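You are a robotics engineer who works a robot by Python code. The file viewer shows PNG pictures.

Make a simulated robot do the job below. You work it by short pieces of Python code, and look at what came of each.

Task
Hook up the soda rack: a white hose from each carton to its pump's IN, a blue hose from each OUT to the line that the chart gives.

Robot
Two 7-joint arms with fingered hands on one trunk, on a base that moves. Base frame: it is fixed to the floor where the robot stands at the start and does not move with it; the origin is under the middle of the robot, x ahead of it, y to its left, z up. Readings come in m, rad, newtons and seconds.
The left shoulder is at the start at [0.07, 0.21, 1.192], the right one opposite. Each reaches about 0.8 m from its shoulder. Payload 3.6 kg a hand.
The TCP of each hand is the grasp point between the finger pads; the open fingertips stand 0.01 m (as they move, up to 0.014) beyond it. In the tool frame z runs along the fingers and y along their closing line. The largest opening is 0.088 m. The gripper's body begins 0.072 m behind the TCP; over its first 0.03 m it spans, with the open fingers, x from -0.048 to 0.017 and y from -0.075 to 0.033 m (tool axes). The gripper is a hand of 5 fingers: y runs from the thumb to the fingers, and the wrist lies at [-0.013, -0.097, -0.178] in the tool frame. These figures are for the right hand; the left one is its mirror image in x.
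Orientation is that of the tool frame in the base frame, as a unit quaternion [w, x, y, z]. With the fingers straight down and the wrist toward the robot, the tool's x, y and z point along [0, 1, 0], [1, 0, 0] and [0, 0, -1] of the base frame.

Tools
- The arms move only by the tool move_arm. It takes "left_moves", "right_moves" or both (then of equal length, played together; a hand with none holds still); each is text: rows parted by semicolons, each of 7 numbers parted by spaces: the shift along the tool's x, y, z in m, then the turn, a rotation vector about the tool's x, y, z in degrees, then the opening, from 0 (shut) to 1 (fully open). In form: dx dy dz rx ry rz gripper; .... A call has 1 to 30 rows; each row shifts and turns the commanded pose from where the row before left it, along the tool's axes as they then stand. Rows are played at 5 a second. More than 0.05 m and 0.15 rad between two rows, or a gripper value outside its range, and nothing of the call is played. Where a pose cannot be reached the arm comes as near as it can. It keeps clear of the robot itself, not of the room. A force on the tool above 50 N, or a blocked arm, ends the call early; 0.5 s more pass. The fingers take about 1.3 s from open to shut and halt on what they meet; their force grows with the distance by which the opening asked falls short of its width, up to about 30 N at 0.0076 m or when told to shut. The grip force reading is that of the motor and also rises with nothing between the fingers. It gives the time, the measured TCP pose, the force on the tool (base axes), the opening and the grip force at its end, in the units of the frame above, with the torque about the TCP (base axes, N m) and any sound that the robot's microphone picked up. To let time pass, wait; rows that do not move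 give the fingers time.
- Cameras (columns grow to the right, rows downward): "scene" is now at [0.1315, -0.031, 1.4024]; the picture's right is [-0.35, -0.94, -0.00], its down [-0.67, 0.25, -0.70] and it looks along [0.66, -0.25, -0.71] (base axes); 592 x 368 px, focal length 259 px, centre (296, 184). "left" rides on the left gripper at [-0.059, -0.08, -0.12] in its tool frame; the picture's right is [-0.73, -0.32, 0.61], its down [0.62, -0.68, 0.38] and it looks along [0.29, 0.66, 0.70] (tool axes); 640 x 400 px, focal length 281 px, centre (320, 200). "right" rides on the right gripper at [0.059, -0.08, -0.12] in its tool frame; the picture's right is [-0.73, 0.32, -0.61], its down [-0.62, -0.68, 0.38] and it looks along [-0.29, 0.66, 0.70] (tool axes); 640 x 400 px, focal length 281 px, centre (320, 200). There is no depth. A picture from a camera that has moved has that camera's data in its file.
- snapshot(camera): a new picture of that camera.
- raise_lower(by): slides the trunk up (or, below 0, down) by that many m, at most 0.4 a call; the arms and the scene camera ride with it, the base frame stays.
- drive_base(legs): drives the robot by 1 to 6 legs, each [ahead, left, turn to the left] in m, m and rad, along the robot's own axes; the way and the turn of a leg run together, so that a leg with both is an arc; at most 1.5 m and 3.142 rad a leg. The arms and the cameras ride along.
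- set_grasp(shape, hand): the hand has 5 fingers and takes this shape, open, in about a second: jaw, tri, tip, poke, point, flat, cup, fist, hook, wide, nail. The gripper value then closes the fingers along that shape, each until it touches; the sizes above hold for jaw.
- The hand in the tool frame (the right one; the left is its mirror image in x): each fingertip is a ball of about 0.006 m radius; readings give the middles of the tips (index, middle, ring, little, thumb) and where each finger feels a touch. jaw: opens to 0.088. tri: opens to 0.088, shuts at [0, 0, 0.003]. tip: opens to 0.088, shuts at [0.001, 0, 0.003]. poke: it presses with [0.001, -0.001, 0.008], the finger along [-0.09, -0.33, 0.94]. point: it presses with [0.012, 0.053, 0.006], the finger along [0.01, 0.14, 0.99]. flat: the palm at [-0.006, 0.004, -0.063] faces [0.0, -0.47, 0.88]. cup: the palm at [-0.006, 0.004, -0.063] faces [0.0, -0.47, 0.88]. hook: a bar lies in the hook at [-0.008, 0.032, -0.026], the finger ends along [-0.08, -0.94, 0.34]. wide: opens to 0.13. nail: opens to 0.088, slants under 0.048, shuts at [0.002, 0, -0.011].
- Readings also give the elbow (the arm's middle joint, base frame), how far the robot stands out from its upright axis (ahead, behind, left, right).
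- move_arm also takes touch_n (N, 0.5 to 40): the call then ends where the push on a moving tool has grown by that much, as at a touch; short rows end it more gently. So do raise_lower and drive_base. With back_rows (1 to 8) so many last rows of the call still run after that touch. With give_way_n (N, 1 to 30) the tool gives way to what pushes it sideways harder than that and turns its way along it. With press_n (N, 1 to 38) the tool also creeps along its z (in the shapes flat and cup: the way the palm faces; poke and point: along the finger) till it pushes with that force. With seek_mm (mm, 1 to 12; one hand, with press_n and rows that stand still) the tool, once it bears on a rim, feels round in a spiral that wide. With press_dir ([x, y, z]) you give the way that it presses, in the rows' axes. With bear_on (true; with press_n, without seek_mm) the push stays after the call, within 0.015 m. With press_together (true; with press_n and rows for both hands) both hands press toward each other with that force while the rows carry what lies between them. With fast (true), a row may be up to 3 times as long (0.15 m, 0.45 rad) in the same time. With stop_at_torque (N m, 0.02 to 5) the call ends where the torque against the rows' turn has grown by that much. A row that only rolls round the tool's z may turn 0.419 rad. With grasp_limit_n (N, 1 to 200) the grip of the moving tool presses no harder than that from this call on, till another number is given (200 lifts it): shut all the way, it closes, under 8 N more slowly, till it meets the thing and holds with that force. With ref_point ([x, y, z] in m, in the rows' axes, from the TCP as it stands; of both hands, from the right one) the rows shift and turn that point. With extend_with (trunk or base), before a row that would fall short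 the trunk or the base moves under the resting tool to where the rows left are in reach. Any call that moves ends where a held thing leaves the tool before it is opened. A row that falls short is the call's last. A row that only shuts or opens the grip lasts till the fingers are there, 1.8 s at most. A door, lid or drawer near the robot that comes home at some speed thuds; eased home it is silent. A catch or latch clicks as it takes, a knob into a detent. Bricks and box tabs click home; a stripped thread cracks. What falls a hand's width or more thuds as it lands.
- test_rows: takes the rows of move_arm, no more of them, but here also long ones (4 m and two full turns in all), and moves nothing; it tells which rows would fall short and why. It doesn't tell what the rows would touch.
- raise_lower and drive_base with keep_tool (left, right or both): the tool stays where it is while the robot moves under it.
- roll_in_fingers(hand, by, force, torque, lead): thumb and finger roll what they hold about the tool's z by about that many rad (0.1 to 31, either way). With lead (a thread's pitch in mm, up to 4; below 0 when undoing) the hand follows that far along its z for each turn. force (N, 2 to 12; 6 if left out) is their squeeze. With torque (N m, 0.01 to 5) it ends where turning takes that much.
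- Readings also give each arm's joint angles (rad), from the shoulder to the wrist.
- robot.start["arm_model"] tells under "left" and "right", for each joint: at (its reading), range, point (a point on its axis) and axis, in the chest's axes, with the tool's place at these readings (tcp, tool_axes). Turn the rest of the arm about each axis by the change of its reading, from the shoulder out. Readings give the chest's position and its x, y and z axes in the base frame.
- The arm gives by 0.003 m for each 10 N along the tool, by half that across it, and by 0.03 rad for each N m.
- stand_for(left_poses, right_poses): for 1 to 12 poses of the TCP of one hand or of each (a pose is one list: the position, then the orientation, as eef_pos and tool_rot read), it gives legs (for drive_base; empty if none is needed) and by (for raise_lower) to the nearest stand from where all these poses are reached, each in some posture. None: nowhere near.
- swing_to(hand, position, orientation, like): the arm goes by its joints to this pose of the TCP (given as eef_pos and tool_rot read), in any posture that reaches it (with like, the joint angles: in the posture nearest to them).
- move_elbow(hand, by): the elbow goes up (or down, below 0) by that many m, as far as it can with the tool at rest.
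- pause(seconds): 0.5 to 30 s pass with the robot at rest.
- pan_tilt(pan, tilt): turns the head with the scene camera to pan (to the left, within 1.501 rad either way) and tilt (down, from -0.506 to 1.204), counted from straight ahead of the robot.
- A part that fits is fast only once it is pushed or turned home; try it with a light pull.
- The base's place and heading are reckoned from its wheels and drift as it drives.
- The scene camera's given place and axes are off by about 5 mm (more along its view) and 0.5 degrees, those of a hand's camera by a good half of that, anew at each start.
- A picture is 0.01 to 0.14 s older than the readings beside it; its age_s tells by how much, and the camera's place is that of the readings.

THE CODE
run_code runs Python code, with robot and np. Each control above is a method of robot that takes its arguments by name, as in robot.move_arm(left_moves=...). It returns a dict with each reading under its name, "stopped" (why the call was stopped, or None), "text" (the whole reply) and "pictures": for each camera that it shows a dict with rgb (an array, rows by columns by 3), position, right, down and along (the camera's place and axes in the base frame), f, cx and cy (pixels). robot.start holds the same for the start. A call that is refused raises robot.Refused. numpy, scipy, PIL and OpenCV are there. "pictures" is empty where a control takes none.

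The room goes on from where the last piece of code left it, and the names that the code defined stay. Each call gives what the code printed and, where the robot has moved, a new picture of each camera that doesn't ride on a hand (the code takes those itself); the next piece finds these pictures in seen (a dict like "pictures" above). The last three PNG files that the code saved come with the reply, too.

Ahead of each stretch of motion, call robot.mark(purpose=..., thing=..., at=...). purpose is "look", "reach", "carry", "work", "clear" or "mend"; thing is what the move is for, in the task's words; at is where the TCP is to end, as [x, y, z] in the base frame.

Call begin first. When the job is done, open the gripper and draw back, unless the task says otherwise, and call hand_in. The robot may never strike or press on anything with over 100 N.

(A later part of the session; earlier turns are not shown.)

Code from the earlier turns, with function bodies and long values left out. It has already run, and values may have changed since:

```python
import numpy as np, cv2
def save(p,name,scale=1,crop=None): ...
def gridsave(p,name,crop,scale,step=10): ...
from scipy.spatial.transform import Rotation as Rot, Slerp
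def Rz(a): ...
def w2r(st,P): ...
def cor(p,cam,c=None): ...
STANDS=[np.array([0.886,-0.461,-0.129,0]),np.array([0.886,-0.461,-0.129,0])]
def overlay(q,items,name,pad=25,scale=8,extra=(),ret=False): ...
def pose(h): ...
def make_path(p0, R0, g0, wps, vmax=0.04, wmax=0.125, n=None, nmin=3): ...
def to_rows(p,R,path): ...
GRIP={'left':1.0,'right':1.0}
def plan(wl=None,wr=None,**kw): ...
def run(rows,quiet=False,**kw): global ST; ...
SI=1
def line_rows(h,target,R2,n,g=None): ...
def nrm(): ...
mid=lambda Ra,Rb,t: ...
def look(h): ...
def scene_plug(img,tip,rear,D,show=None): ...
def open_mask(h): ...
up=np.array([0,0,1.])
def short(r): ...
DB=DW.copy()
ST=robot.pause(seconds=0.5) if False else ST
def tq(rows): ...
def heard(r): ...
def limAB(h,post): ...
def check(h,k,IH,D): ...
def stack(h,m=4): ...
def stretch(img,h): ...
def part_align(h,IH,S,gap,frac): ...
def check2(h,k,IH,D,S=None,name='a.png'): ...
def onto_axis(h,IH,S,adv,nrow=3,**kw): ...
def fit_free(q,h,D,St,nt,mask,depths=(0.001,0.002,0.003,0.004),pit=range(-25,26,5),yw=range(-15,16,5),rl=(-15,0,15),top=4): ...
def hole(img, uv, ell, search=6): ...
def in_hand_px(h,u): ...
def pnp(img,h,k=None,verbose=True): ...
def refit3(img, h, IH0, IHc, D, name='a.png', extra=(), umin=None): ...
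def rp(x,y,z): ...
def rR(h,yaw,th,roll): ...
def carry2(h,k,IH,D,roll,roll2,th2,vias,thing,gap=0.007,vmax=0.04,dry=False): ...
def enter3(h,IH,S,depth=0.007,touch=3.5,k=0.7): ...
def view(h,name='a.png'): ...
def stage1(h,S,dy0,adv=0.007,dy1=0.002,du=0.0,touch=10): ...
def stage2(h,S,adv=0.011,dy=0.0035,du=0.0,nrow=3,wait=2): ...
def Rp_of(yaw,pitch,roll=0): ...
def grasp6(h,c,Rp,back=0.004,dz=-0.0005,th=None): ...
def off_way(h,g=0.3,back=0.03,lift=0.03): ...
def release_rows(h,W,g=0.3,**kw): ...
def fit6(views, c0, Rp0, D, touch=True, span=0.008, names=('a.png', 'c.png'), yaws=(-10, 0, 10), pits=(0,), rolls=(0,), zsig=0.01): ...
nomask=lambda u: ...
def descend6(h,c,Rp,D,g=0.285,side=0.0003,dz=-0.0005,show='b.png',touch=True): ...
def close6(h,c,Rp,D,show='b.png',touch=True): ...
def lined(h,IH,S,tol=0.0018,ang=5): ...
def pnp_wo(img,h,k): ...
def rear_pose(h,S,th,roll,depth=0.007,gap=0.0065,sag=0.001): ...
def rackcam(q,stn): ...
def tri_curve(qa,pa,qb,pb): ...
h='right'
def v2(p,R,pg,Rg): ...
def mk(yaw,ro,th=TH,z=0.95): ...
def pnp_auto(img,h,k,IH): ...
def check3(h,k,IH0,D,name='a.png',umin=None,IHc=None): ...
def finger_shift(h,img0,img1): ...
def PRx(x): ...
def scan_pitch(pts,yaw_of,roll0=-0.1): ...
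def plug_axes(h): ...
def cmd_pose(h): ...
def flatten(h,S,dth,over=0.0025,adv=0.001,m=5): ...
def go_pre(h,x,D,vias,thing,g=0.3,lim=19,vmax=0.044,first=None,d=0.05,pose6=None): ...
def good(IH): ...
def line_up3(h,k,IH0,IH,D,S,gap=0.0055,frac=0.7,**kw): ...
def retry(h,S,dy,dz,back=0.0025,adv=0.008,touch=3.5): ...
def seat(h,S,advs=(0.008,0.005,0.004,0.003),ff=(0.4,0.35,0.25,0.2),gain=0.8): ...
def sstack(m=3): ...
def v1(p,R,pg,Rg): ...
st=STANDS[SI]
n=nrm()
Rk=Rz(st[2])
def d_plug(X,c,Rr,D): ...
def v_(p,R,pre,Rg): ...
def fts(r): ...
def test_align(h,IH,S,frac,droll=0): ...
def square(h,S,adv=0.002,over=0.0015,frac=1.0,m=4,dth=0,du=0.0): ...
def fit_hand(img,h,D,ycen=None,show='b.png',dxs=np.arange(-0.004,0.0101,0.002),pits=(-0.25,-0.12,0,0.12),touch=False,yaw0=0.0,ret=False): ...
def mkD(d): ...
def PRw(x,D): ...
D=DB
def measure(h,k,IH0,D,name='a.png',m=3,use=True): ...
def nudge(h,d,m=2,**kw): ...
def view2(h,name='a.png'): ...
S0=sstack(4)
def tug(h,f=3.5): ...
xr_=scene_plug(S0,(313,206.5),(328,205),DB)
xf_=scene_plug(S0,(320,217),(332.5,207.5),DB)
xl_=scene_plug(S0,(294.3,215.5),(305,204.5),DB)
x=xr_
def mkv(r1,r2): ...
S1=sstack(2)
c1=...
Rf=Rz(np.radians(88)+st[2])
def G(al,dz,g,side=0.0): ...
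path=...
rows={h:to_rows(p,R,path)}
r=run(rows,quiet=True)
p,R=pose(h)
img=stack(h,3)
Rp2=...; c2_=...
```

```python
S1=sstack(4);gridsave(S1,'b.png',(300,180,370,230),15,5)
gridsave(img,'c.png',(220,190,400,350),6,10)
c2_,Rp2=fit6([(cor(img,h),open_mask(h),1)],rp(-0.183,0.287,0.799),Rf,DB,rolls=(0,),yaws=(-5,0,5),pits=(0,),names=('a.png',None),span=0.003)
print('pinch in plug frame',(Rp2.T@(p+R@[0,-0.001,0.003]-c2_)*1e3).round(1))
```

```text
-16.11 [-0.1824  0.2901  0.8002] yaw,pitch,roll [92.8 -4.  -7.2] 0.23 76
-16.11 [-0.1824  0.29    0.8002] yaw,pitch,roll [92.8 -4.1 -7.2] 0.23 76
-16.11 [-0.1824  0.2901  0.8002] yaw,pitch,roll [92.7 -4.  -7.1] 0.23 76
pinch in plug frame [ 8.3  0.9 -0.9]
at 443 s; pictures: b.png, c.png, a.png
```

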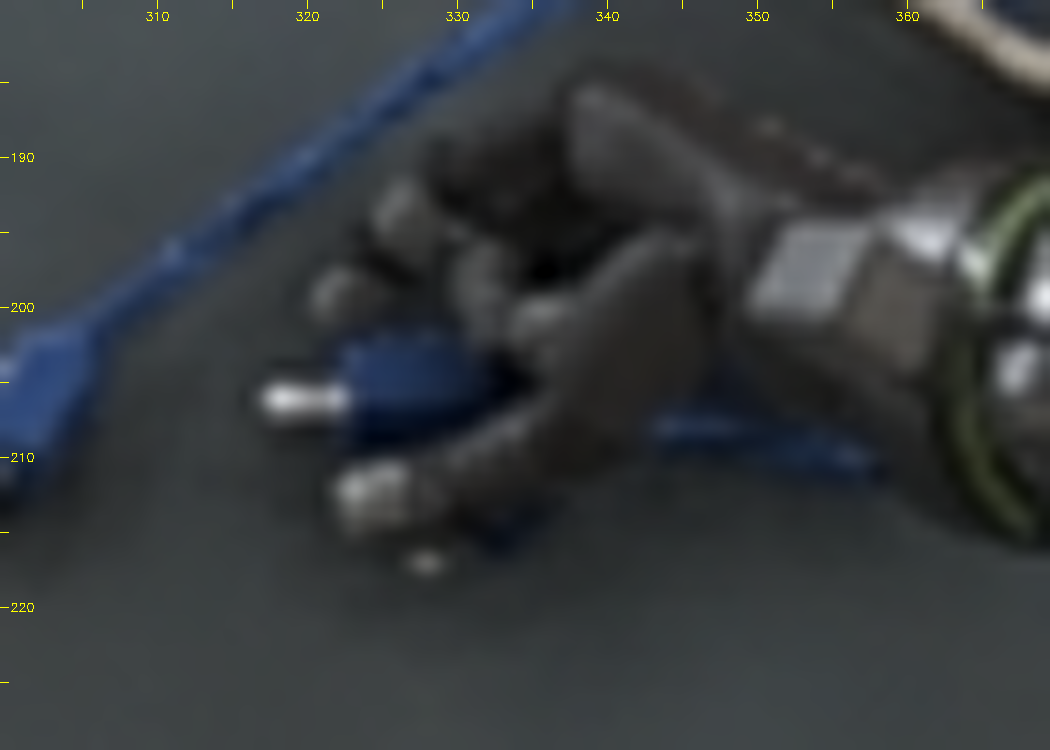

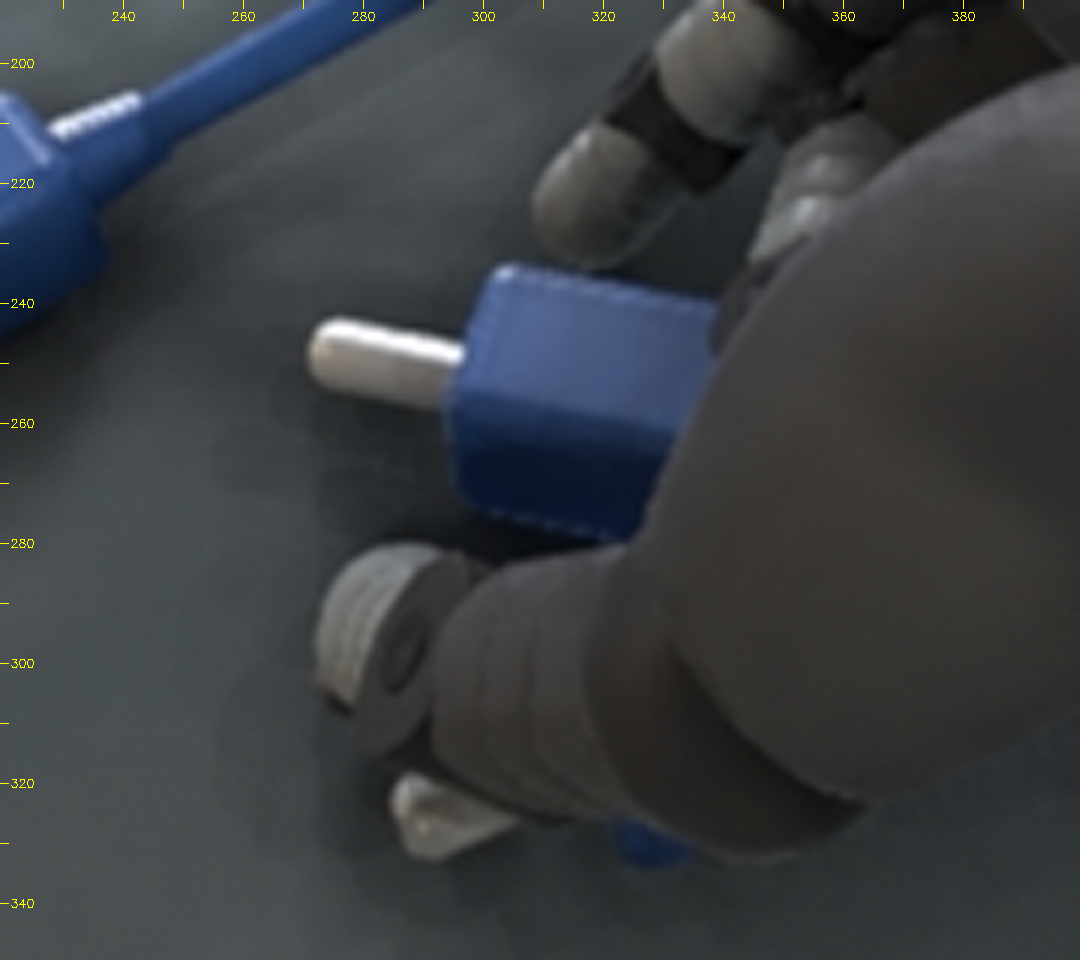

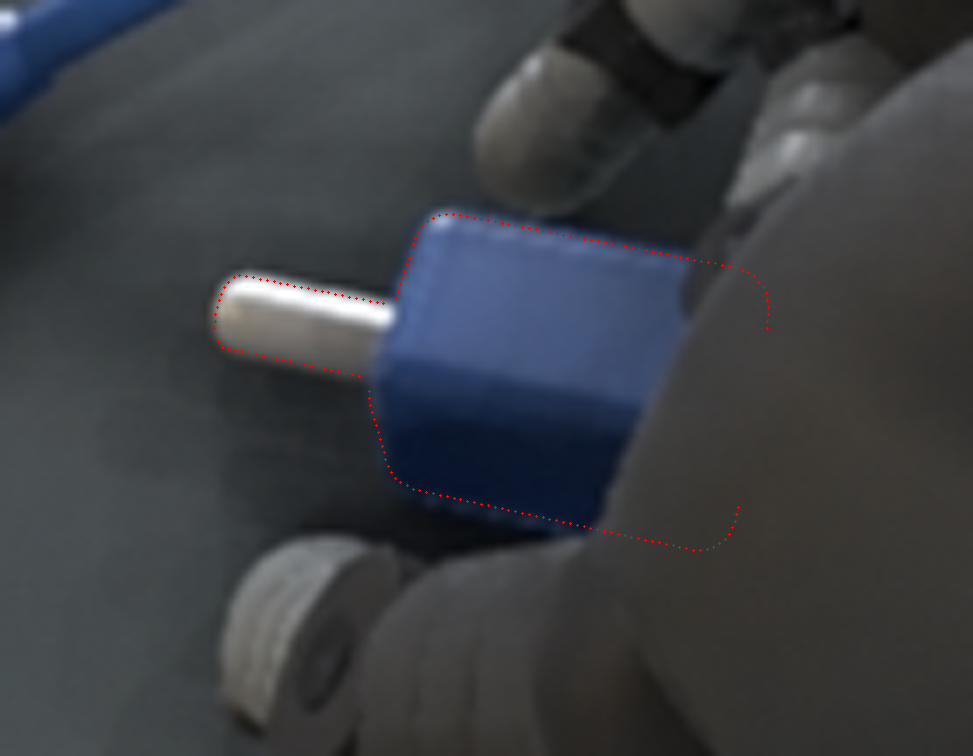

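```python
c1=c2_.copy();c1[2]=0.7990;Rf=Rz(np.radians(90)+st[2])
def G(al,dz,g,side=0.0,th=45):
    pg,Rg=grasp6(h,c1,Rf,back=-al,dz=dz,th=th);return (pg+Rg[:,1]*side,Rg,g)
p,R=pose(h)
path=[G(0.010,0.0,0.42,0,39),G(0.010,-0.0005,0.52,-0.001,33),G(0.007,-0.0005,0.6,-0.002,31),G(0.002,-0.0005,0.6,-0.002,31),G(-0.003,-0.0005,0.55,-0.001,33),G(-0.0035,0.0,0.42,0,39),G(-0.0035,0.0003,0.3,0,44)]
rows={h:to_rows(p,R,path)};print(len(path),tq(rows))
r=run(rows,quiet=True);short(r);p,R=pose(h);print('err',(Rf.T@(p-path[-1][0])*1e3).round(1),r[h+'_contact_force'],r.get(h+'_touch'),r['stopped'])
img=stack(h,3)
c2_,Rp2=fit6([(cor(img,h),open_mask(h),1)],c1,Rf,DB,rolls=(0,),yaws=(-10,0,10),pits=(0,),names=('a.png',None),span=0.006)
print('pinch in plug frame',(Rp2.T@(p+R@[0,-0.001,0.003]-c2_)*1e3).round(1))
S1=sstack(4);gridsave(S1,'b.png',(300,180,370,230),15,5)
```

```text
7 every row is in reach
err [-0.9 -0.5  0.1] [0.5, 0.1, 2.3] [[-0.0001, 0.0059, -0.0001], None, [-0.023, -0.0057, -0.0316], None, [0.0024, -0.0129, 0.001]] None
-12.4 [-0.1775  0.2844  0.8003] yaw,pitch,roll [96.5 -3.6  9.4] 0.2 79
-11.81 [-0.177   0.285   0.7993] yaw,pitch,roll [94.1 -3.   0. ] 0.42 75
-10.76 [-0.1796  0.2832  0.8018] yaw,pitch,roll [ 93.4  -4.5 -34.1] 0.36 75
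pinch in plug frame [ 1.8  5.1 -1.7]
at 445 s; pictures: scene, a.png, b.png
```

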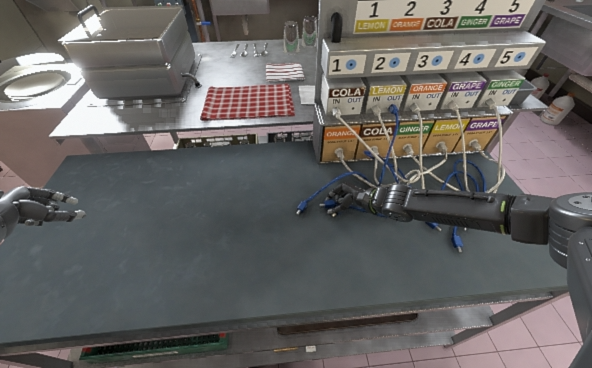

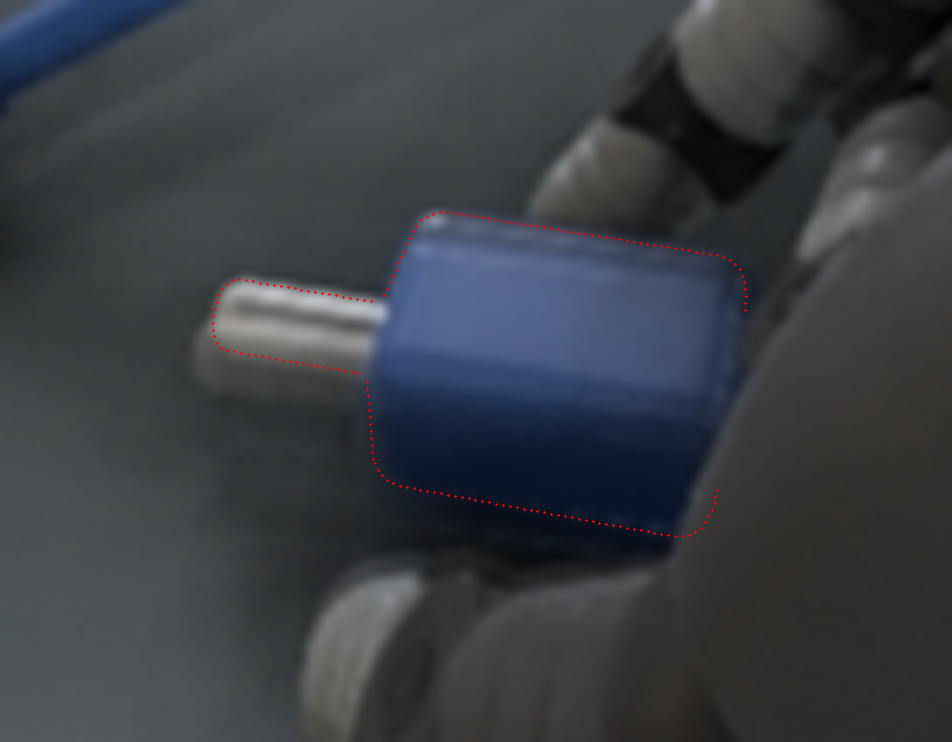

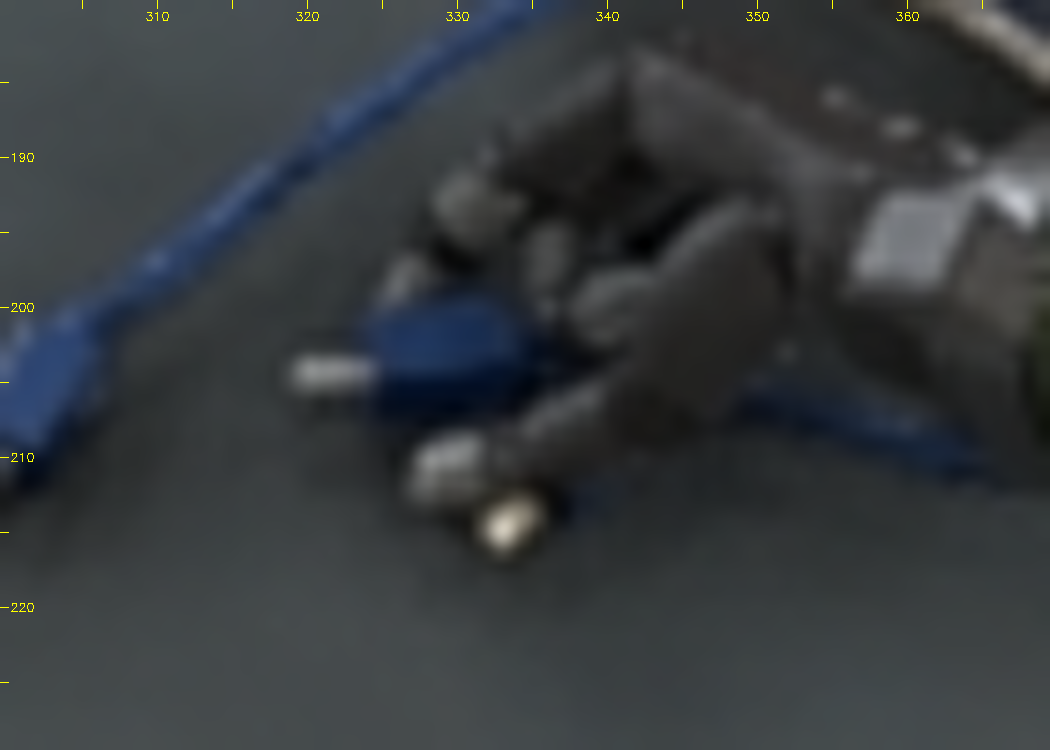

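```python
print(fts(ST))
img=stack(h,3);p,R=pose(h)
c2_,Rp2=fit6([(cor(img,h),open_mask(h),1)],c1+Rf@[-0.005,-0.002,0],Rf,DB,rolls=(0,),yaws=(-10,0,10),pits=(0,),names=('a.png',None),span=0.006)
print('pinch in plug frame',(Rp2.T@(p+R@[0,-0.001,0.003]-c2_)*1e3).round(1))
gridsave(img,'c.png',(220,190,400,350),6,10)
```

```text
('w 0.0253 gf 0.0 d 24.4', [[0.0015, 0.0083, 0.0005], [0.0025, -0.0161, 0.0015]], [[-0.0001, 0.0059, -0.0001], [-0.023, -0.0057, -0.0316], [0.0024, -0.0129, 0.001]], [0.5, 0.1, 2.3])
-13.27 [-0.1774  0.2845  0.7999] yaw,pitch,roll [96.6 -4.5  2.6] 0.19 90
-13.24 [-0.1775  0.2843  0.8003] yaw,pitch,roll [96.7 -4.1  8.1] 0.19 88
-13.24 [-0.1775  0.2843  0.8003] yaw,pitch,roll [96.7 -4.   8.4] 0.2 89
pinch in plug frame [ 1.9  5.9 -0.2]
at 445 s; pictures: a.png, c.png
```

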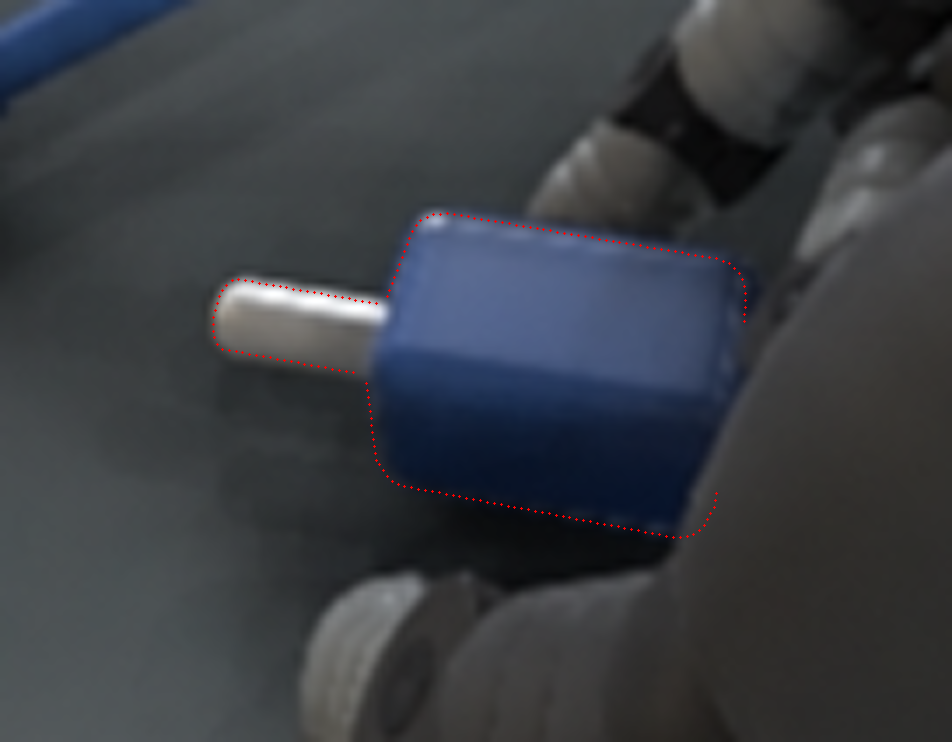

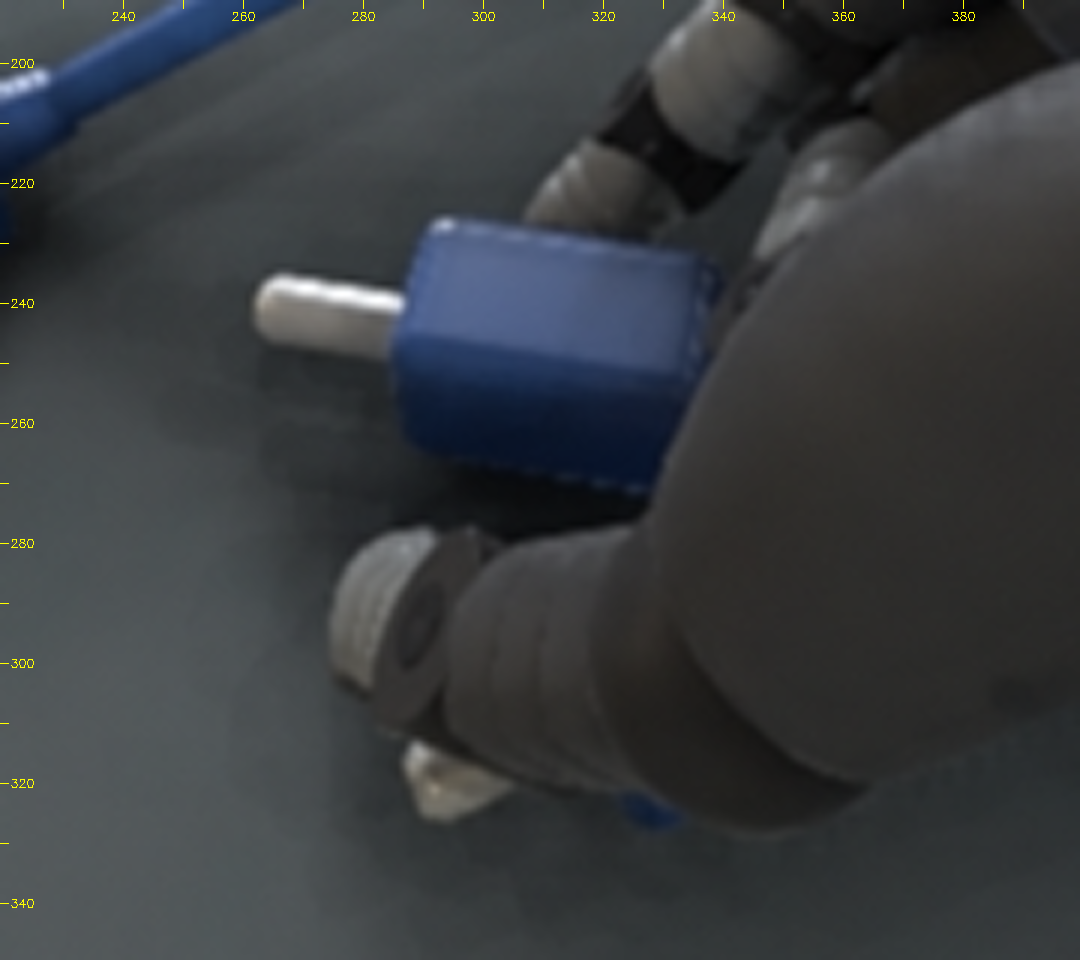

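```python
c1=c2_.copy();c1[2]=0.7992;Rf=Rz(np.radians(94)+st[2])
path=[G(0.002,0.0,0.3,-0.003,38),G(-0.002,-0.0003,0.3,-0.0015,37),G(-0.004,0.0,0.3,-0.0005,41),G(-0.0035,0.0002,0.3,0,44)]
rows={h:to_rows(p,R,path)};print(len(path),tq(rows))
r=run(rows,quiet=True);short(r);p,R=pose(h);print('err',(Rf.T@(p-path[-1][0])*1e3).round(1),r[h+'_contact_force'],r.get(h+'_touch'),r['stopped'])
img=stack(h,2)
c2_,Rp2=fit6([(cor(img,h),open_mask(h),1)],c1,Rf,DB,rolls=(0,),yaws=(-10,0,10),pits=(0,),names=('a.png',None),span=0.005)
e=Rp2.T@(p+R@[0,-0.001,0.003]-c2_);print('pinch in plug frame',(e*1e3).round(1))
if -0.008<e[0]<0.002 and abs(e[2])<0.0025:
    TH=45;IH0=close6(h,c2_,Rp2,DB);print(good(IH0))
```

```text
4 every row is in reach
err [-2.5 -2.2 -0.5] [-0.2, 1.3, 4.1] [None, None, [-0.0253, -0.0039, -0.0274], None, [-0.0042, -0.0251, -0.0141]] None
-14.37 [-0.1727  0.2786  0.7995] yaw,pitch,roll [96.9 -0.6  5.9] 0.21 84
-14.36 [-0.1727  0.2786  0.7997] yaw,pitch,roll [96.6  0.1  9.3] 0.2 85
-14.35 [-0.1728  0.2786  0.7997] yaw,pitch,roll [96.5  0.2  9.7] 0.2 84
pinch in plug frame [ 0.3  3.  -0.8]
closed: w 0.0095 gf 19.4 [[0.0008, 0.0059, 0.0027], None, None, None, [0.0029, -0.0124, 0.0032]] [[-0.0002, 0.0083, 0.0033], [0.0023, -0.0153, 0.0024]]
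in hand: offset mm [-4.6  0.6 -2. ] rot [0.2 2.  4.9] 0.44
False
at 449 s; pictures: scene, a.png, b.png
```

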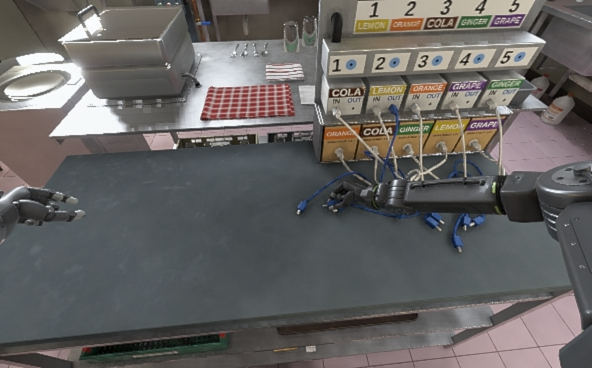

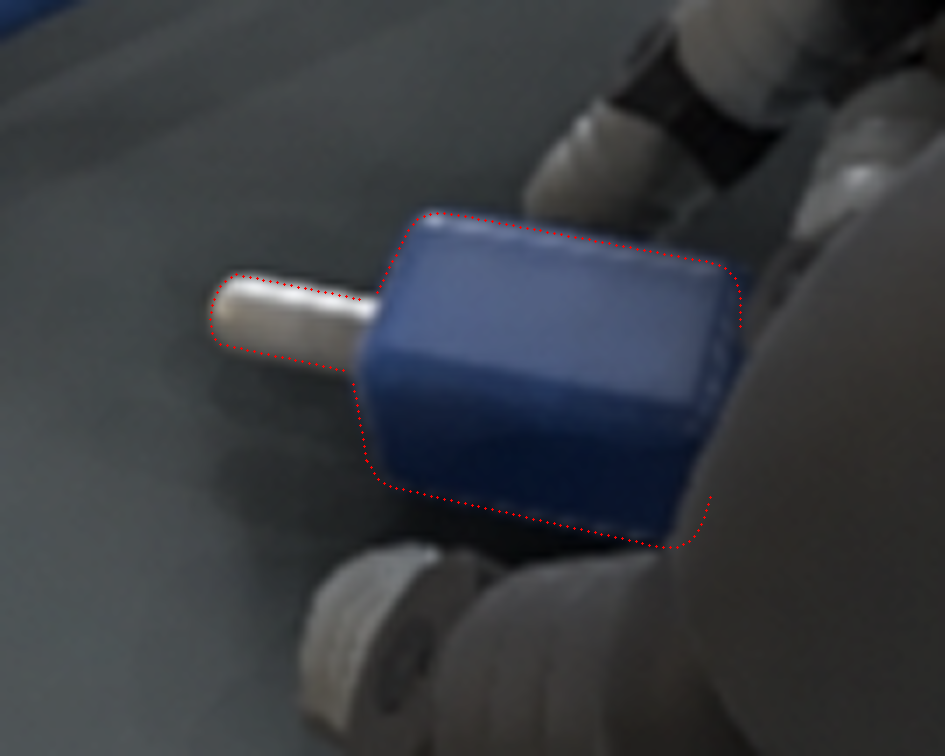

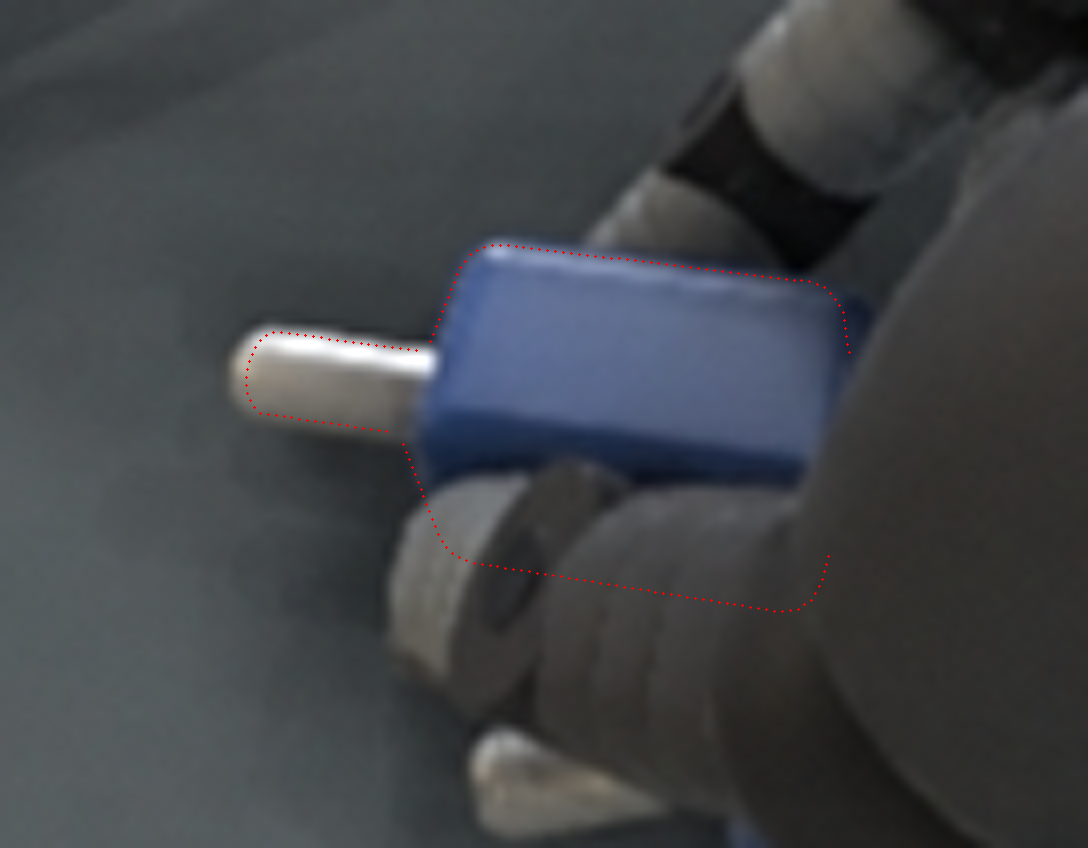

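```python
img2=stack(h,4);print(fts(ST))
IH0=fit_hand(img2,h,DB,show='a.png',dxs=np.arange(-0.010,0.0021,0.002),touch=True,yaw0=-0.04)
```

```text
('w 0.0095 gf 19.4 d 23.7', [[-0.0002, 0.0083, 0.0033], [0.0023, -0.0153, 0.0024]], [[0.0008, 0.0059, 0.0027], [0.0029, -0.0124, 0.0032]], [-0.3, 1.3, 1.8])
-15.75 [-7.   0.1  2.6] [0.1 0.4 5.1] 0.29 97 low 1.8
-15.61 [-6.9 -0.   2.4] [ 0.2 -1.5  6.2] 0.24 101 low 1.9
-15.61 [-6.9 -0.   2.4] [ 0.2 -1.5  6.2] 0.25 102 low 1.9
-15.56 [-6.9 -0.   2.3] [ 0.4 -1.5  6.2] 0.29 102 low 1.8
pinch in plug frame [ 3.7 -0.4 -3.2]
at 449 s; pictures: a.png
```

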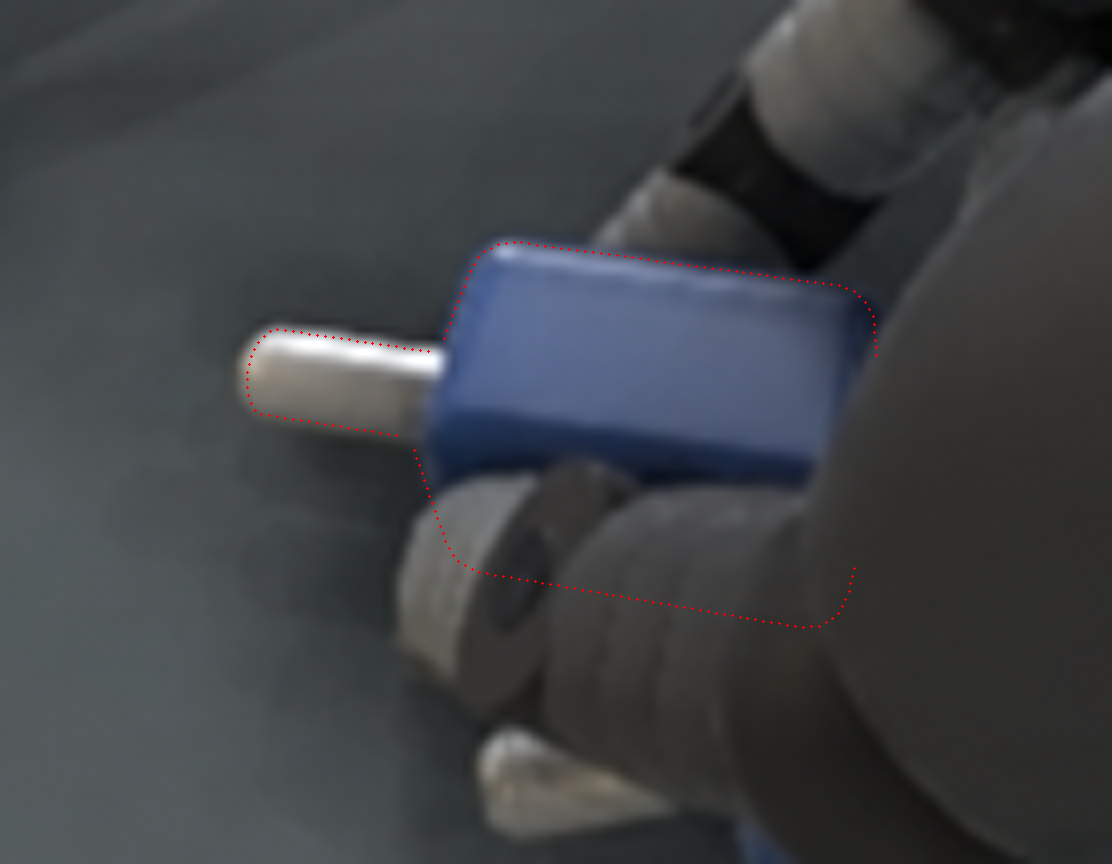

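```python
p,R=pose(h);cw_=p+R@IH0['c'];Rw_=R@IH0['R'];print(w2r(st,cw_),Rot.from_matrix(Rk.T@Rw_).as_euler('ZYX',degrees=True).round(1))
ct=rp(-0.182,0.304,0.7998);Rt=Rz(np.radians(100)+st[2])
Re=Rz(np.radians(100)+st[2]-np.arctan2(Rw_[1,0],Rw_[0,0]))@R;pe=ct-Re@IH0['c'];pe[2]=p[2]+0.0005
robot.mark(purpose='mend',thing='blue hose for COLA, gripped anew',at=pe.tolist())
rows=plan(wr=[((p+pe)/2+up*0.007,mid(R,Re,0.5),0),(pe,Re,0)],vmax=0.012);print(len(rows[h]),tq(rows))
r=run(rows,quiet=True);short(r);print(r[h+'_contact_force'],r.get(h+'_touch'))
p,R=pose(h);c1=p+R@IH0['c'];c1[2]=0.7990;Rf=Rt
path=[(p+R[:,1]*-0.003,R,0.29),G(0.002,0.003,0.29,0,40),G(-0.003,0.003,0.29,0,41),G(-0.0045,0.0008,0.29,0,44)]
rows={h:to_rows(p,R,path)};print(len(path),tq(rows))
r=run(rows,quiet=True);short(r);p,R=pose(h);print('err',(Rf.T@(p-path[-1][0])*1e3).round(1),r[h+'_contact_force'],r.get(h+'_touch'),r['stopped'])
look(h);img=stack(h,2)
c2_,Rp2=fit6([(cor(img,h),open_mask(h),1)],c1,Rf,DB,rolls=(0,),yaws=(-10,0,10),pits=(0,),names=('a.png',None),span=0.006)
e=Rp2.T@(p+R@[0,-0.001,0.003]-c2_);print('pinch in plug frame',(e*1e3).round(1))
```

```text
[-0.1786  0.2771  0.801 ] [99.   1.6  0.2]
5 every row is in reach
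[0.5, -0.4, 0.6] [[0.0015, 0.0059, 0.0042], None, None, None, [0.0023, -0.0109, 0.003]]
4 every row is in reach
err [ 0.7 -0.4 -0.9] [0.2, -0.9, 0.9] [None, None, [-0.0225, -0.0047, -0.0305], None, [-0.0055, -0.0244, -0.0127]] None
-14.21 [-0.1781  0.3011  0.7997] yaw,pitch,roll [94.5  1.7  5.1] 0.24 88
-14.11 [-0.1782  0.301   0.7999] yaw,pitch,roll [94.6  2.   7.7] 0.27 90
-7.2 [-0.1784  0.2999  0.8009] yaw,pitch,roll [108.5   6.8  10.1] 0.65 61
pinch in plug frame [-2.   5.4 -1.2]
at 453 s; pictures: scene, a.png
```

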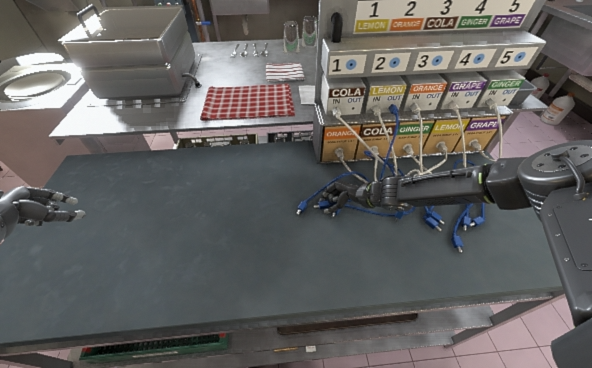

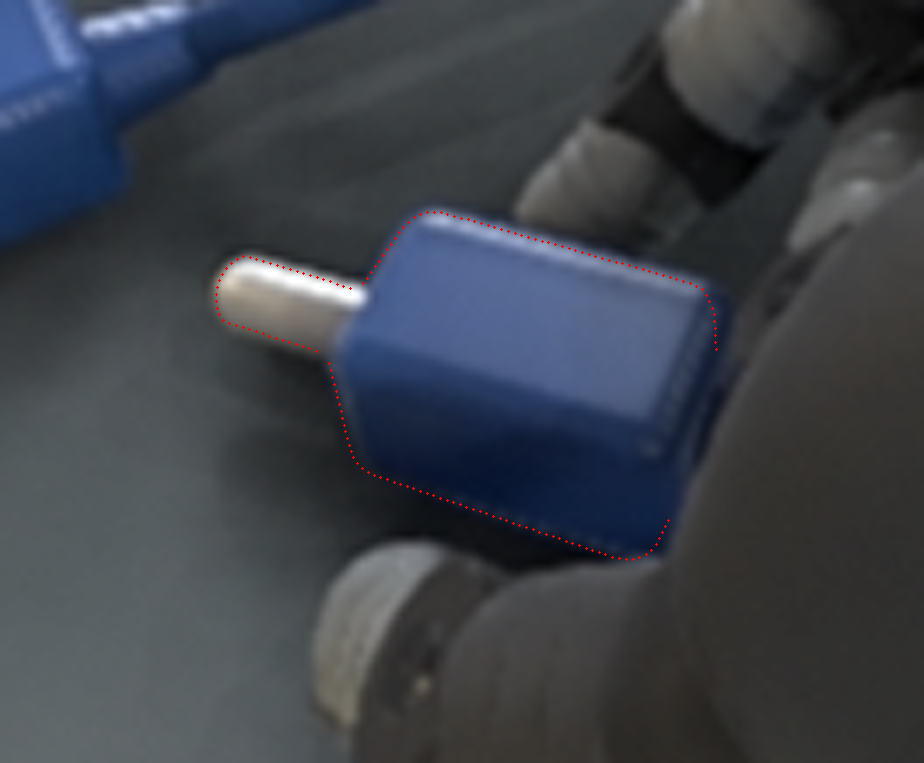

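```python
c1=c2_.copy();c1[2]=0.7992;Rf=Rz(np.radians(95.5)+st[2])
pg,Rg,_=G(-0.0035,0.0005,0.29,-0.0008,44)
r=run(line_rows(h,pg,Rg,2),quiet=True);p,R=pose(h);print('err',(Rf.T@(p-pg)*1e3).round(1),r[h+'_contact_force'],r.get(h+'_touch'))
r=run({h:['0 0 0 0 0 0 0']},quiet=True);print(fts(r))
img2=stack(h,3)
IH0=fit_hand(img2,h,DB,show='a.png',dxs=np.arange(-0.006,0.0061,0.002),touch=True)
```

```text
err [-0.2 -1.2 -1.8] [-0.1, 0.3, 2.6] [None, None, [-0.0204, -0.0063, -0.0276], None, [-0.0051, -0.0255, -0.0127]]
('w 0.0097 gf 15.0 d 23.3', [[0.0058, 0.0083, 0.0043], [0.0013, -0.0145, 0.0028]], [[0.0054, 0.0056, 0.0039], [0.0013, -0.0113, 0.0029]], [-0.9, 0.9, 4.1])
-15.57 [-2.6 -0.2  0.4] [0.3 0.9 0.7] 0.24 106 low 0.6
-15.56 [-2.6 -0.2  0.5] [0.3 0.9 0.8] 0.24 105 low 0.7
-15.5 [-2.6 -0.2  0.5] [0.8 0.9 0.7] 0.24 106 low 0.7
-15.5 [-2.6 -0.2  0.5] [0.8 0.9 0.7] 0.24 106 low 0.7
pinch in plug frame [-0.7  0.2 -1.1]
at 456 s; pictures: scene, a.png
```

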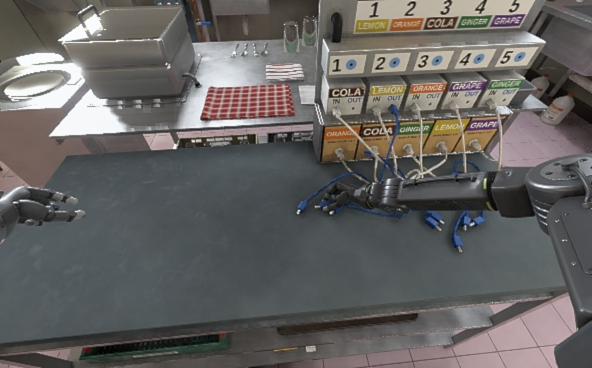

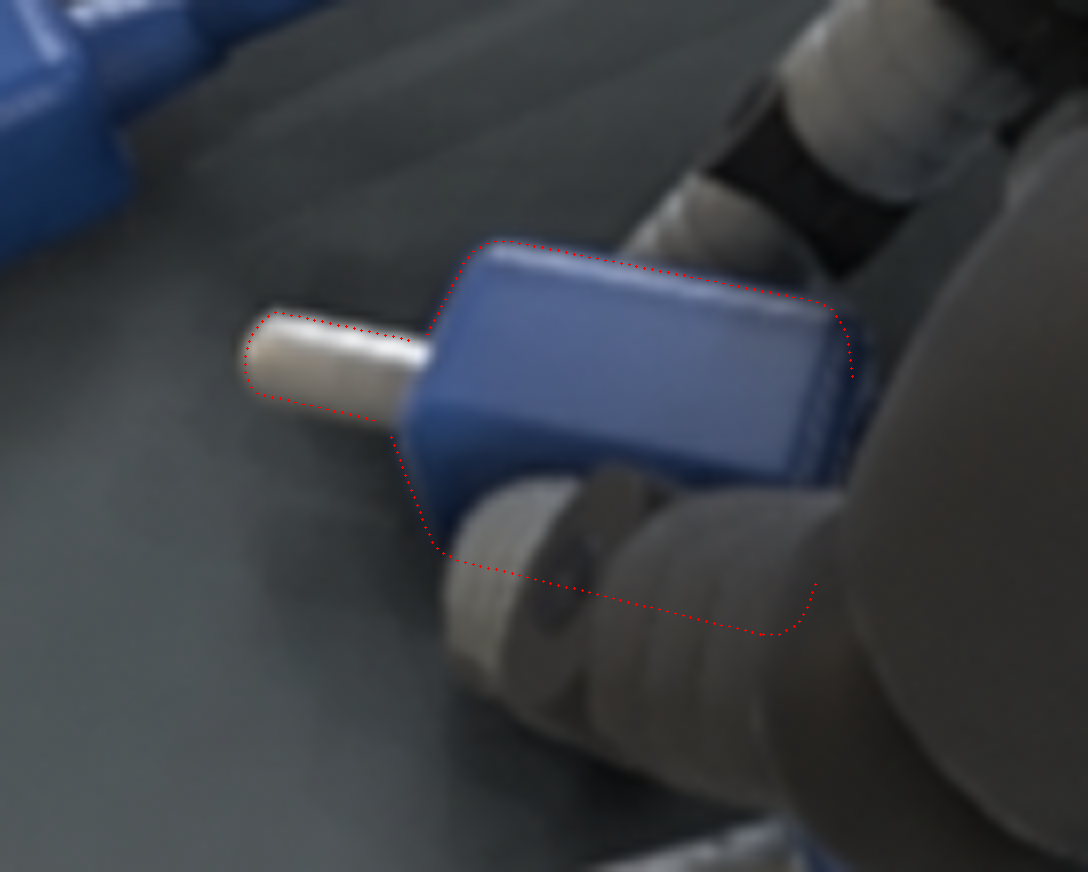

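```python
k='o1';TH=45
def mkv(r1,r2,r3,y1=62,y2=25):
    def v(p,R,pi,Ri):
        return [(p+up*0.045,R,0),(rp(-0.2,0.265,0.895),rR(h,y1,45,r1),0),(rp(-0.18,0.22,0.96),rR(h,y2,45,r2),0),(rp(-0.13,0.2,0.99),rR(h,4,45,r3),0),(pi-n*0.04+up*0.005,Ri,0),(pi-n*0.012,Ri,0)]
    return v
r=None
for ro in (24,30):
    r=carry2(h,k,IH0,D,ro,ro,48,[mkv(15,30,ro+3),mkv(25,48,ro+12),mkv(25,50,ro+15,75,45)],'blue hose to the COLA pump OUT',gap=0.008)
    if r is not None:break
if r is not None:
    S,IH,img=measure(h,k,IH0,D)
    save(img,'b.png',2)
```

```text
19 rows 19 +5: every row is in reach
carried None F [-0.1, 0.3, -0.7] w 0.0078 gf 8.6 q [1.433, 0.583, -1.492, 1.285, 0.771, -1.321, 2.815] [[-0.0002, 0.0101, 0.0043], [0.0023, -0.0139, 0.0026]] []
pnp {'o1': [0.0, 0.0]} shift [ 0.4 -1.   0.3] along ray 0.0 +- 2.0
thumb [ 0.2 -0.9] 0.59 index [ 1.  -0.3] 0.76 -> yaw 1.5 | fit slip [0.3 0.7 0.2] roll,pitch,yaw [ -6.3 -23.1  -1.1] 132 0.32
tip rel [-10.7  -1.3  10.8] axis off [-8.  21.1] tilt 46.0
at 462 s; pictures: scene, a.png, b.png
```

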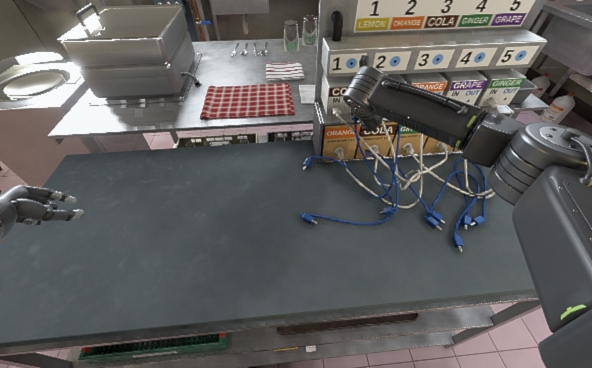

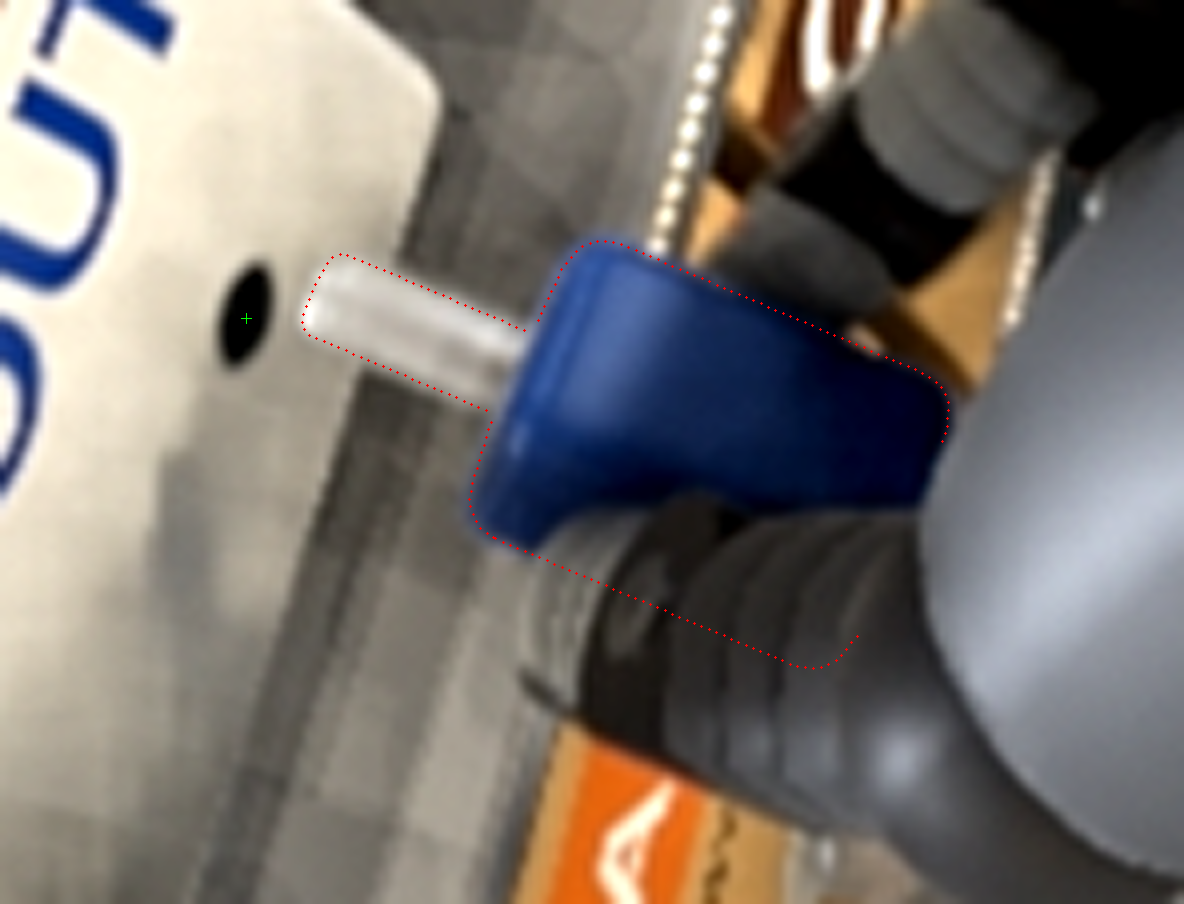

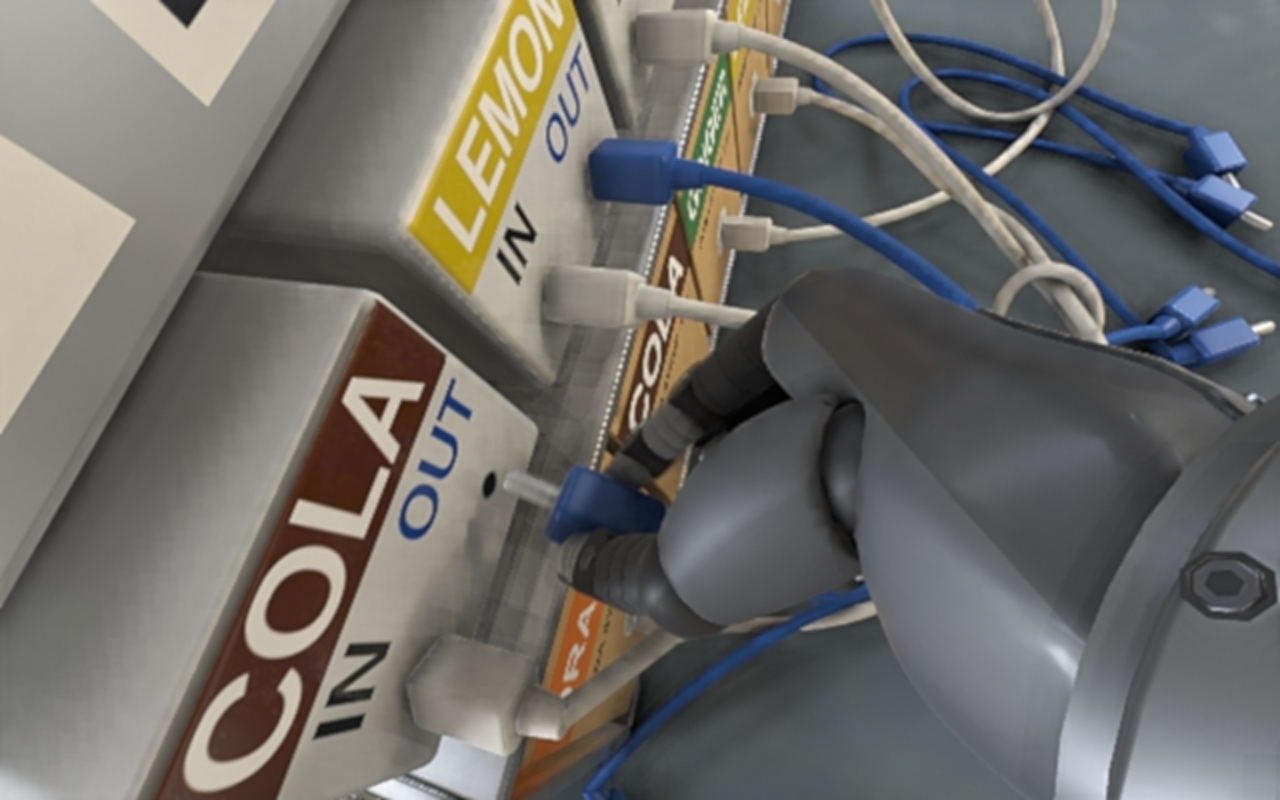

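```python
r=run({h:['0 0 0 0 0 0 0']},quiet=True,grasp_limit_n=20);print(fts(r))
S,IH,img=measure(h,k,IH0,D)
```

```text
('w 0.0085 gf 9.1 d 24.1', [[0.0022, 0.0101, 0.0042], [0.0031, -0.0139, 0.0029]], [[0.0013, 0.0068, 0.0044], [0.0029, -0.01, 0.0036]], [-0.7, 0.5, -1.1])
pnp {'o1': [0.0, 0.0]} shift [ 0.3 -1.   0.3] along ray 0.0 +- 2.0
thumb [ 0.5 -0.4] 0.58 index [1.  0.1] 0.78 -> yaw 0.9 | fit slip [ 0.8  0.3 -0. ] roll,pitch,yaw [ -5.3 -28.9  -2.1] 127 0.34
tip rel [-11.6  -3.   12.5] axis off [-10.8  25.6] tilt 46.0
at 468 s; pictures: scene, a.png
```

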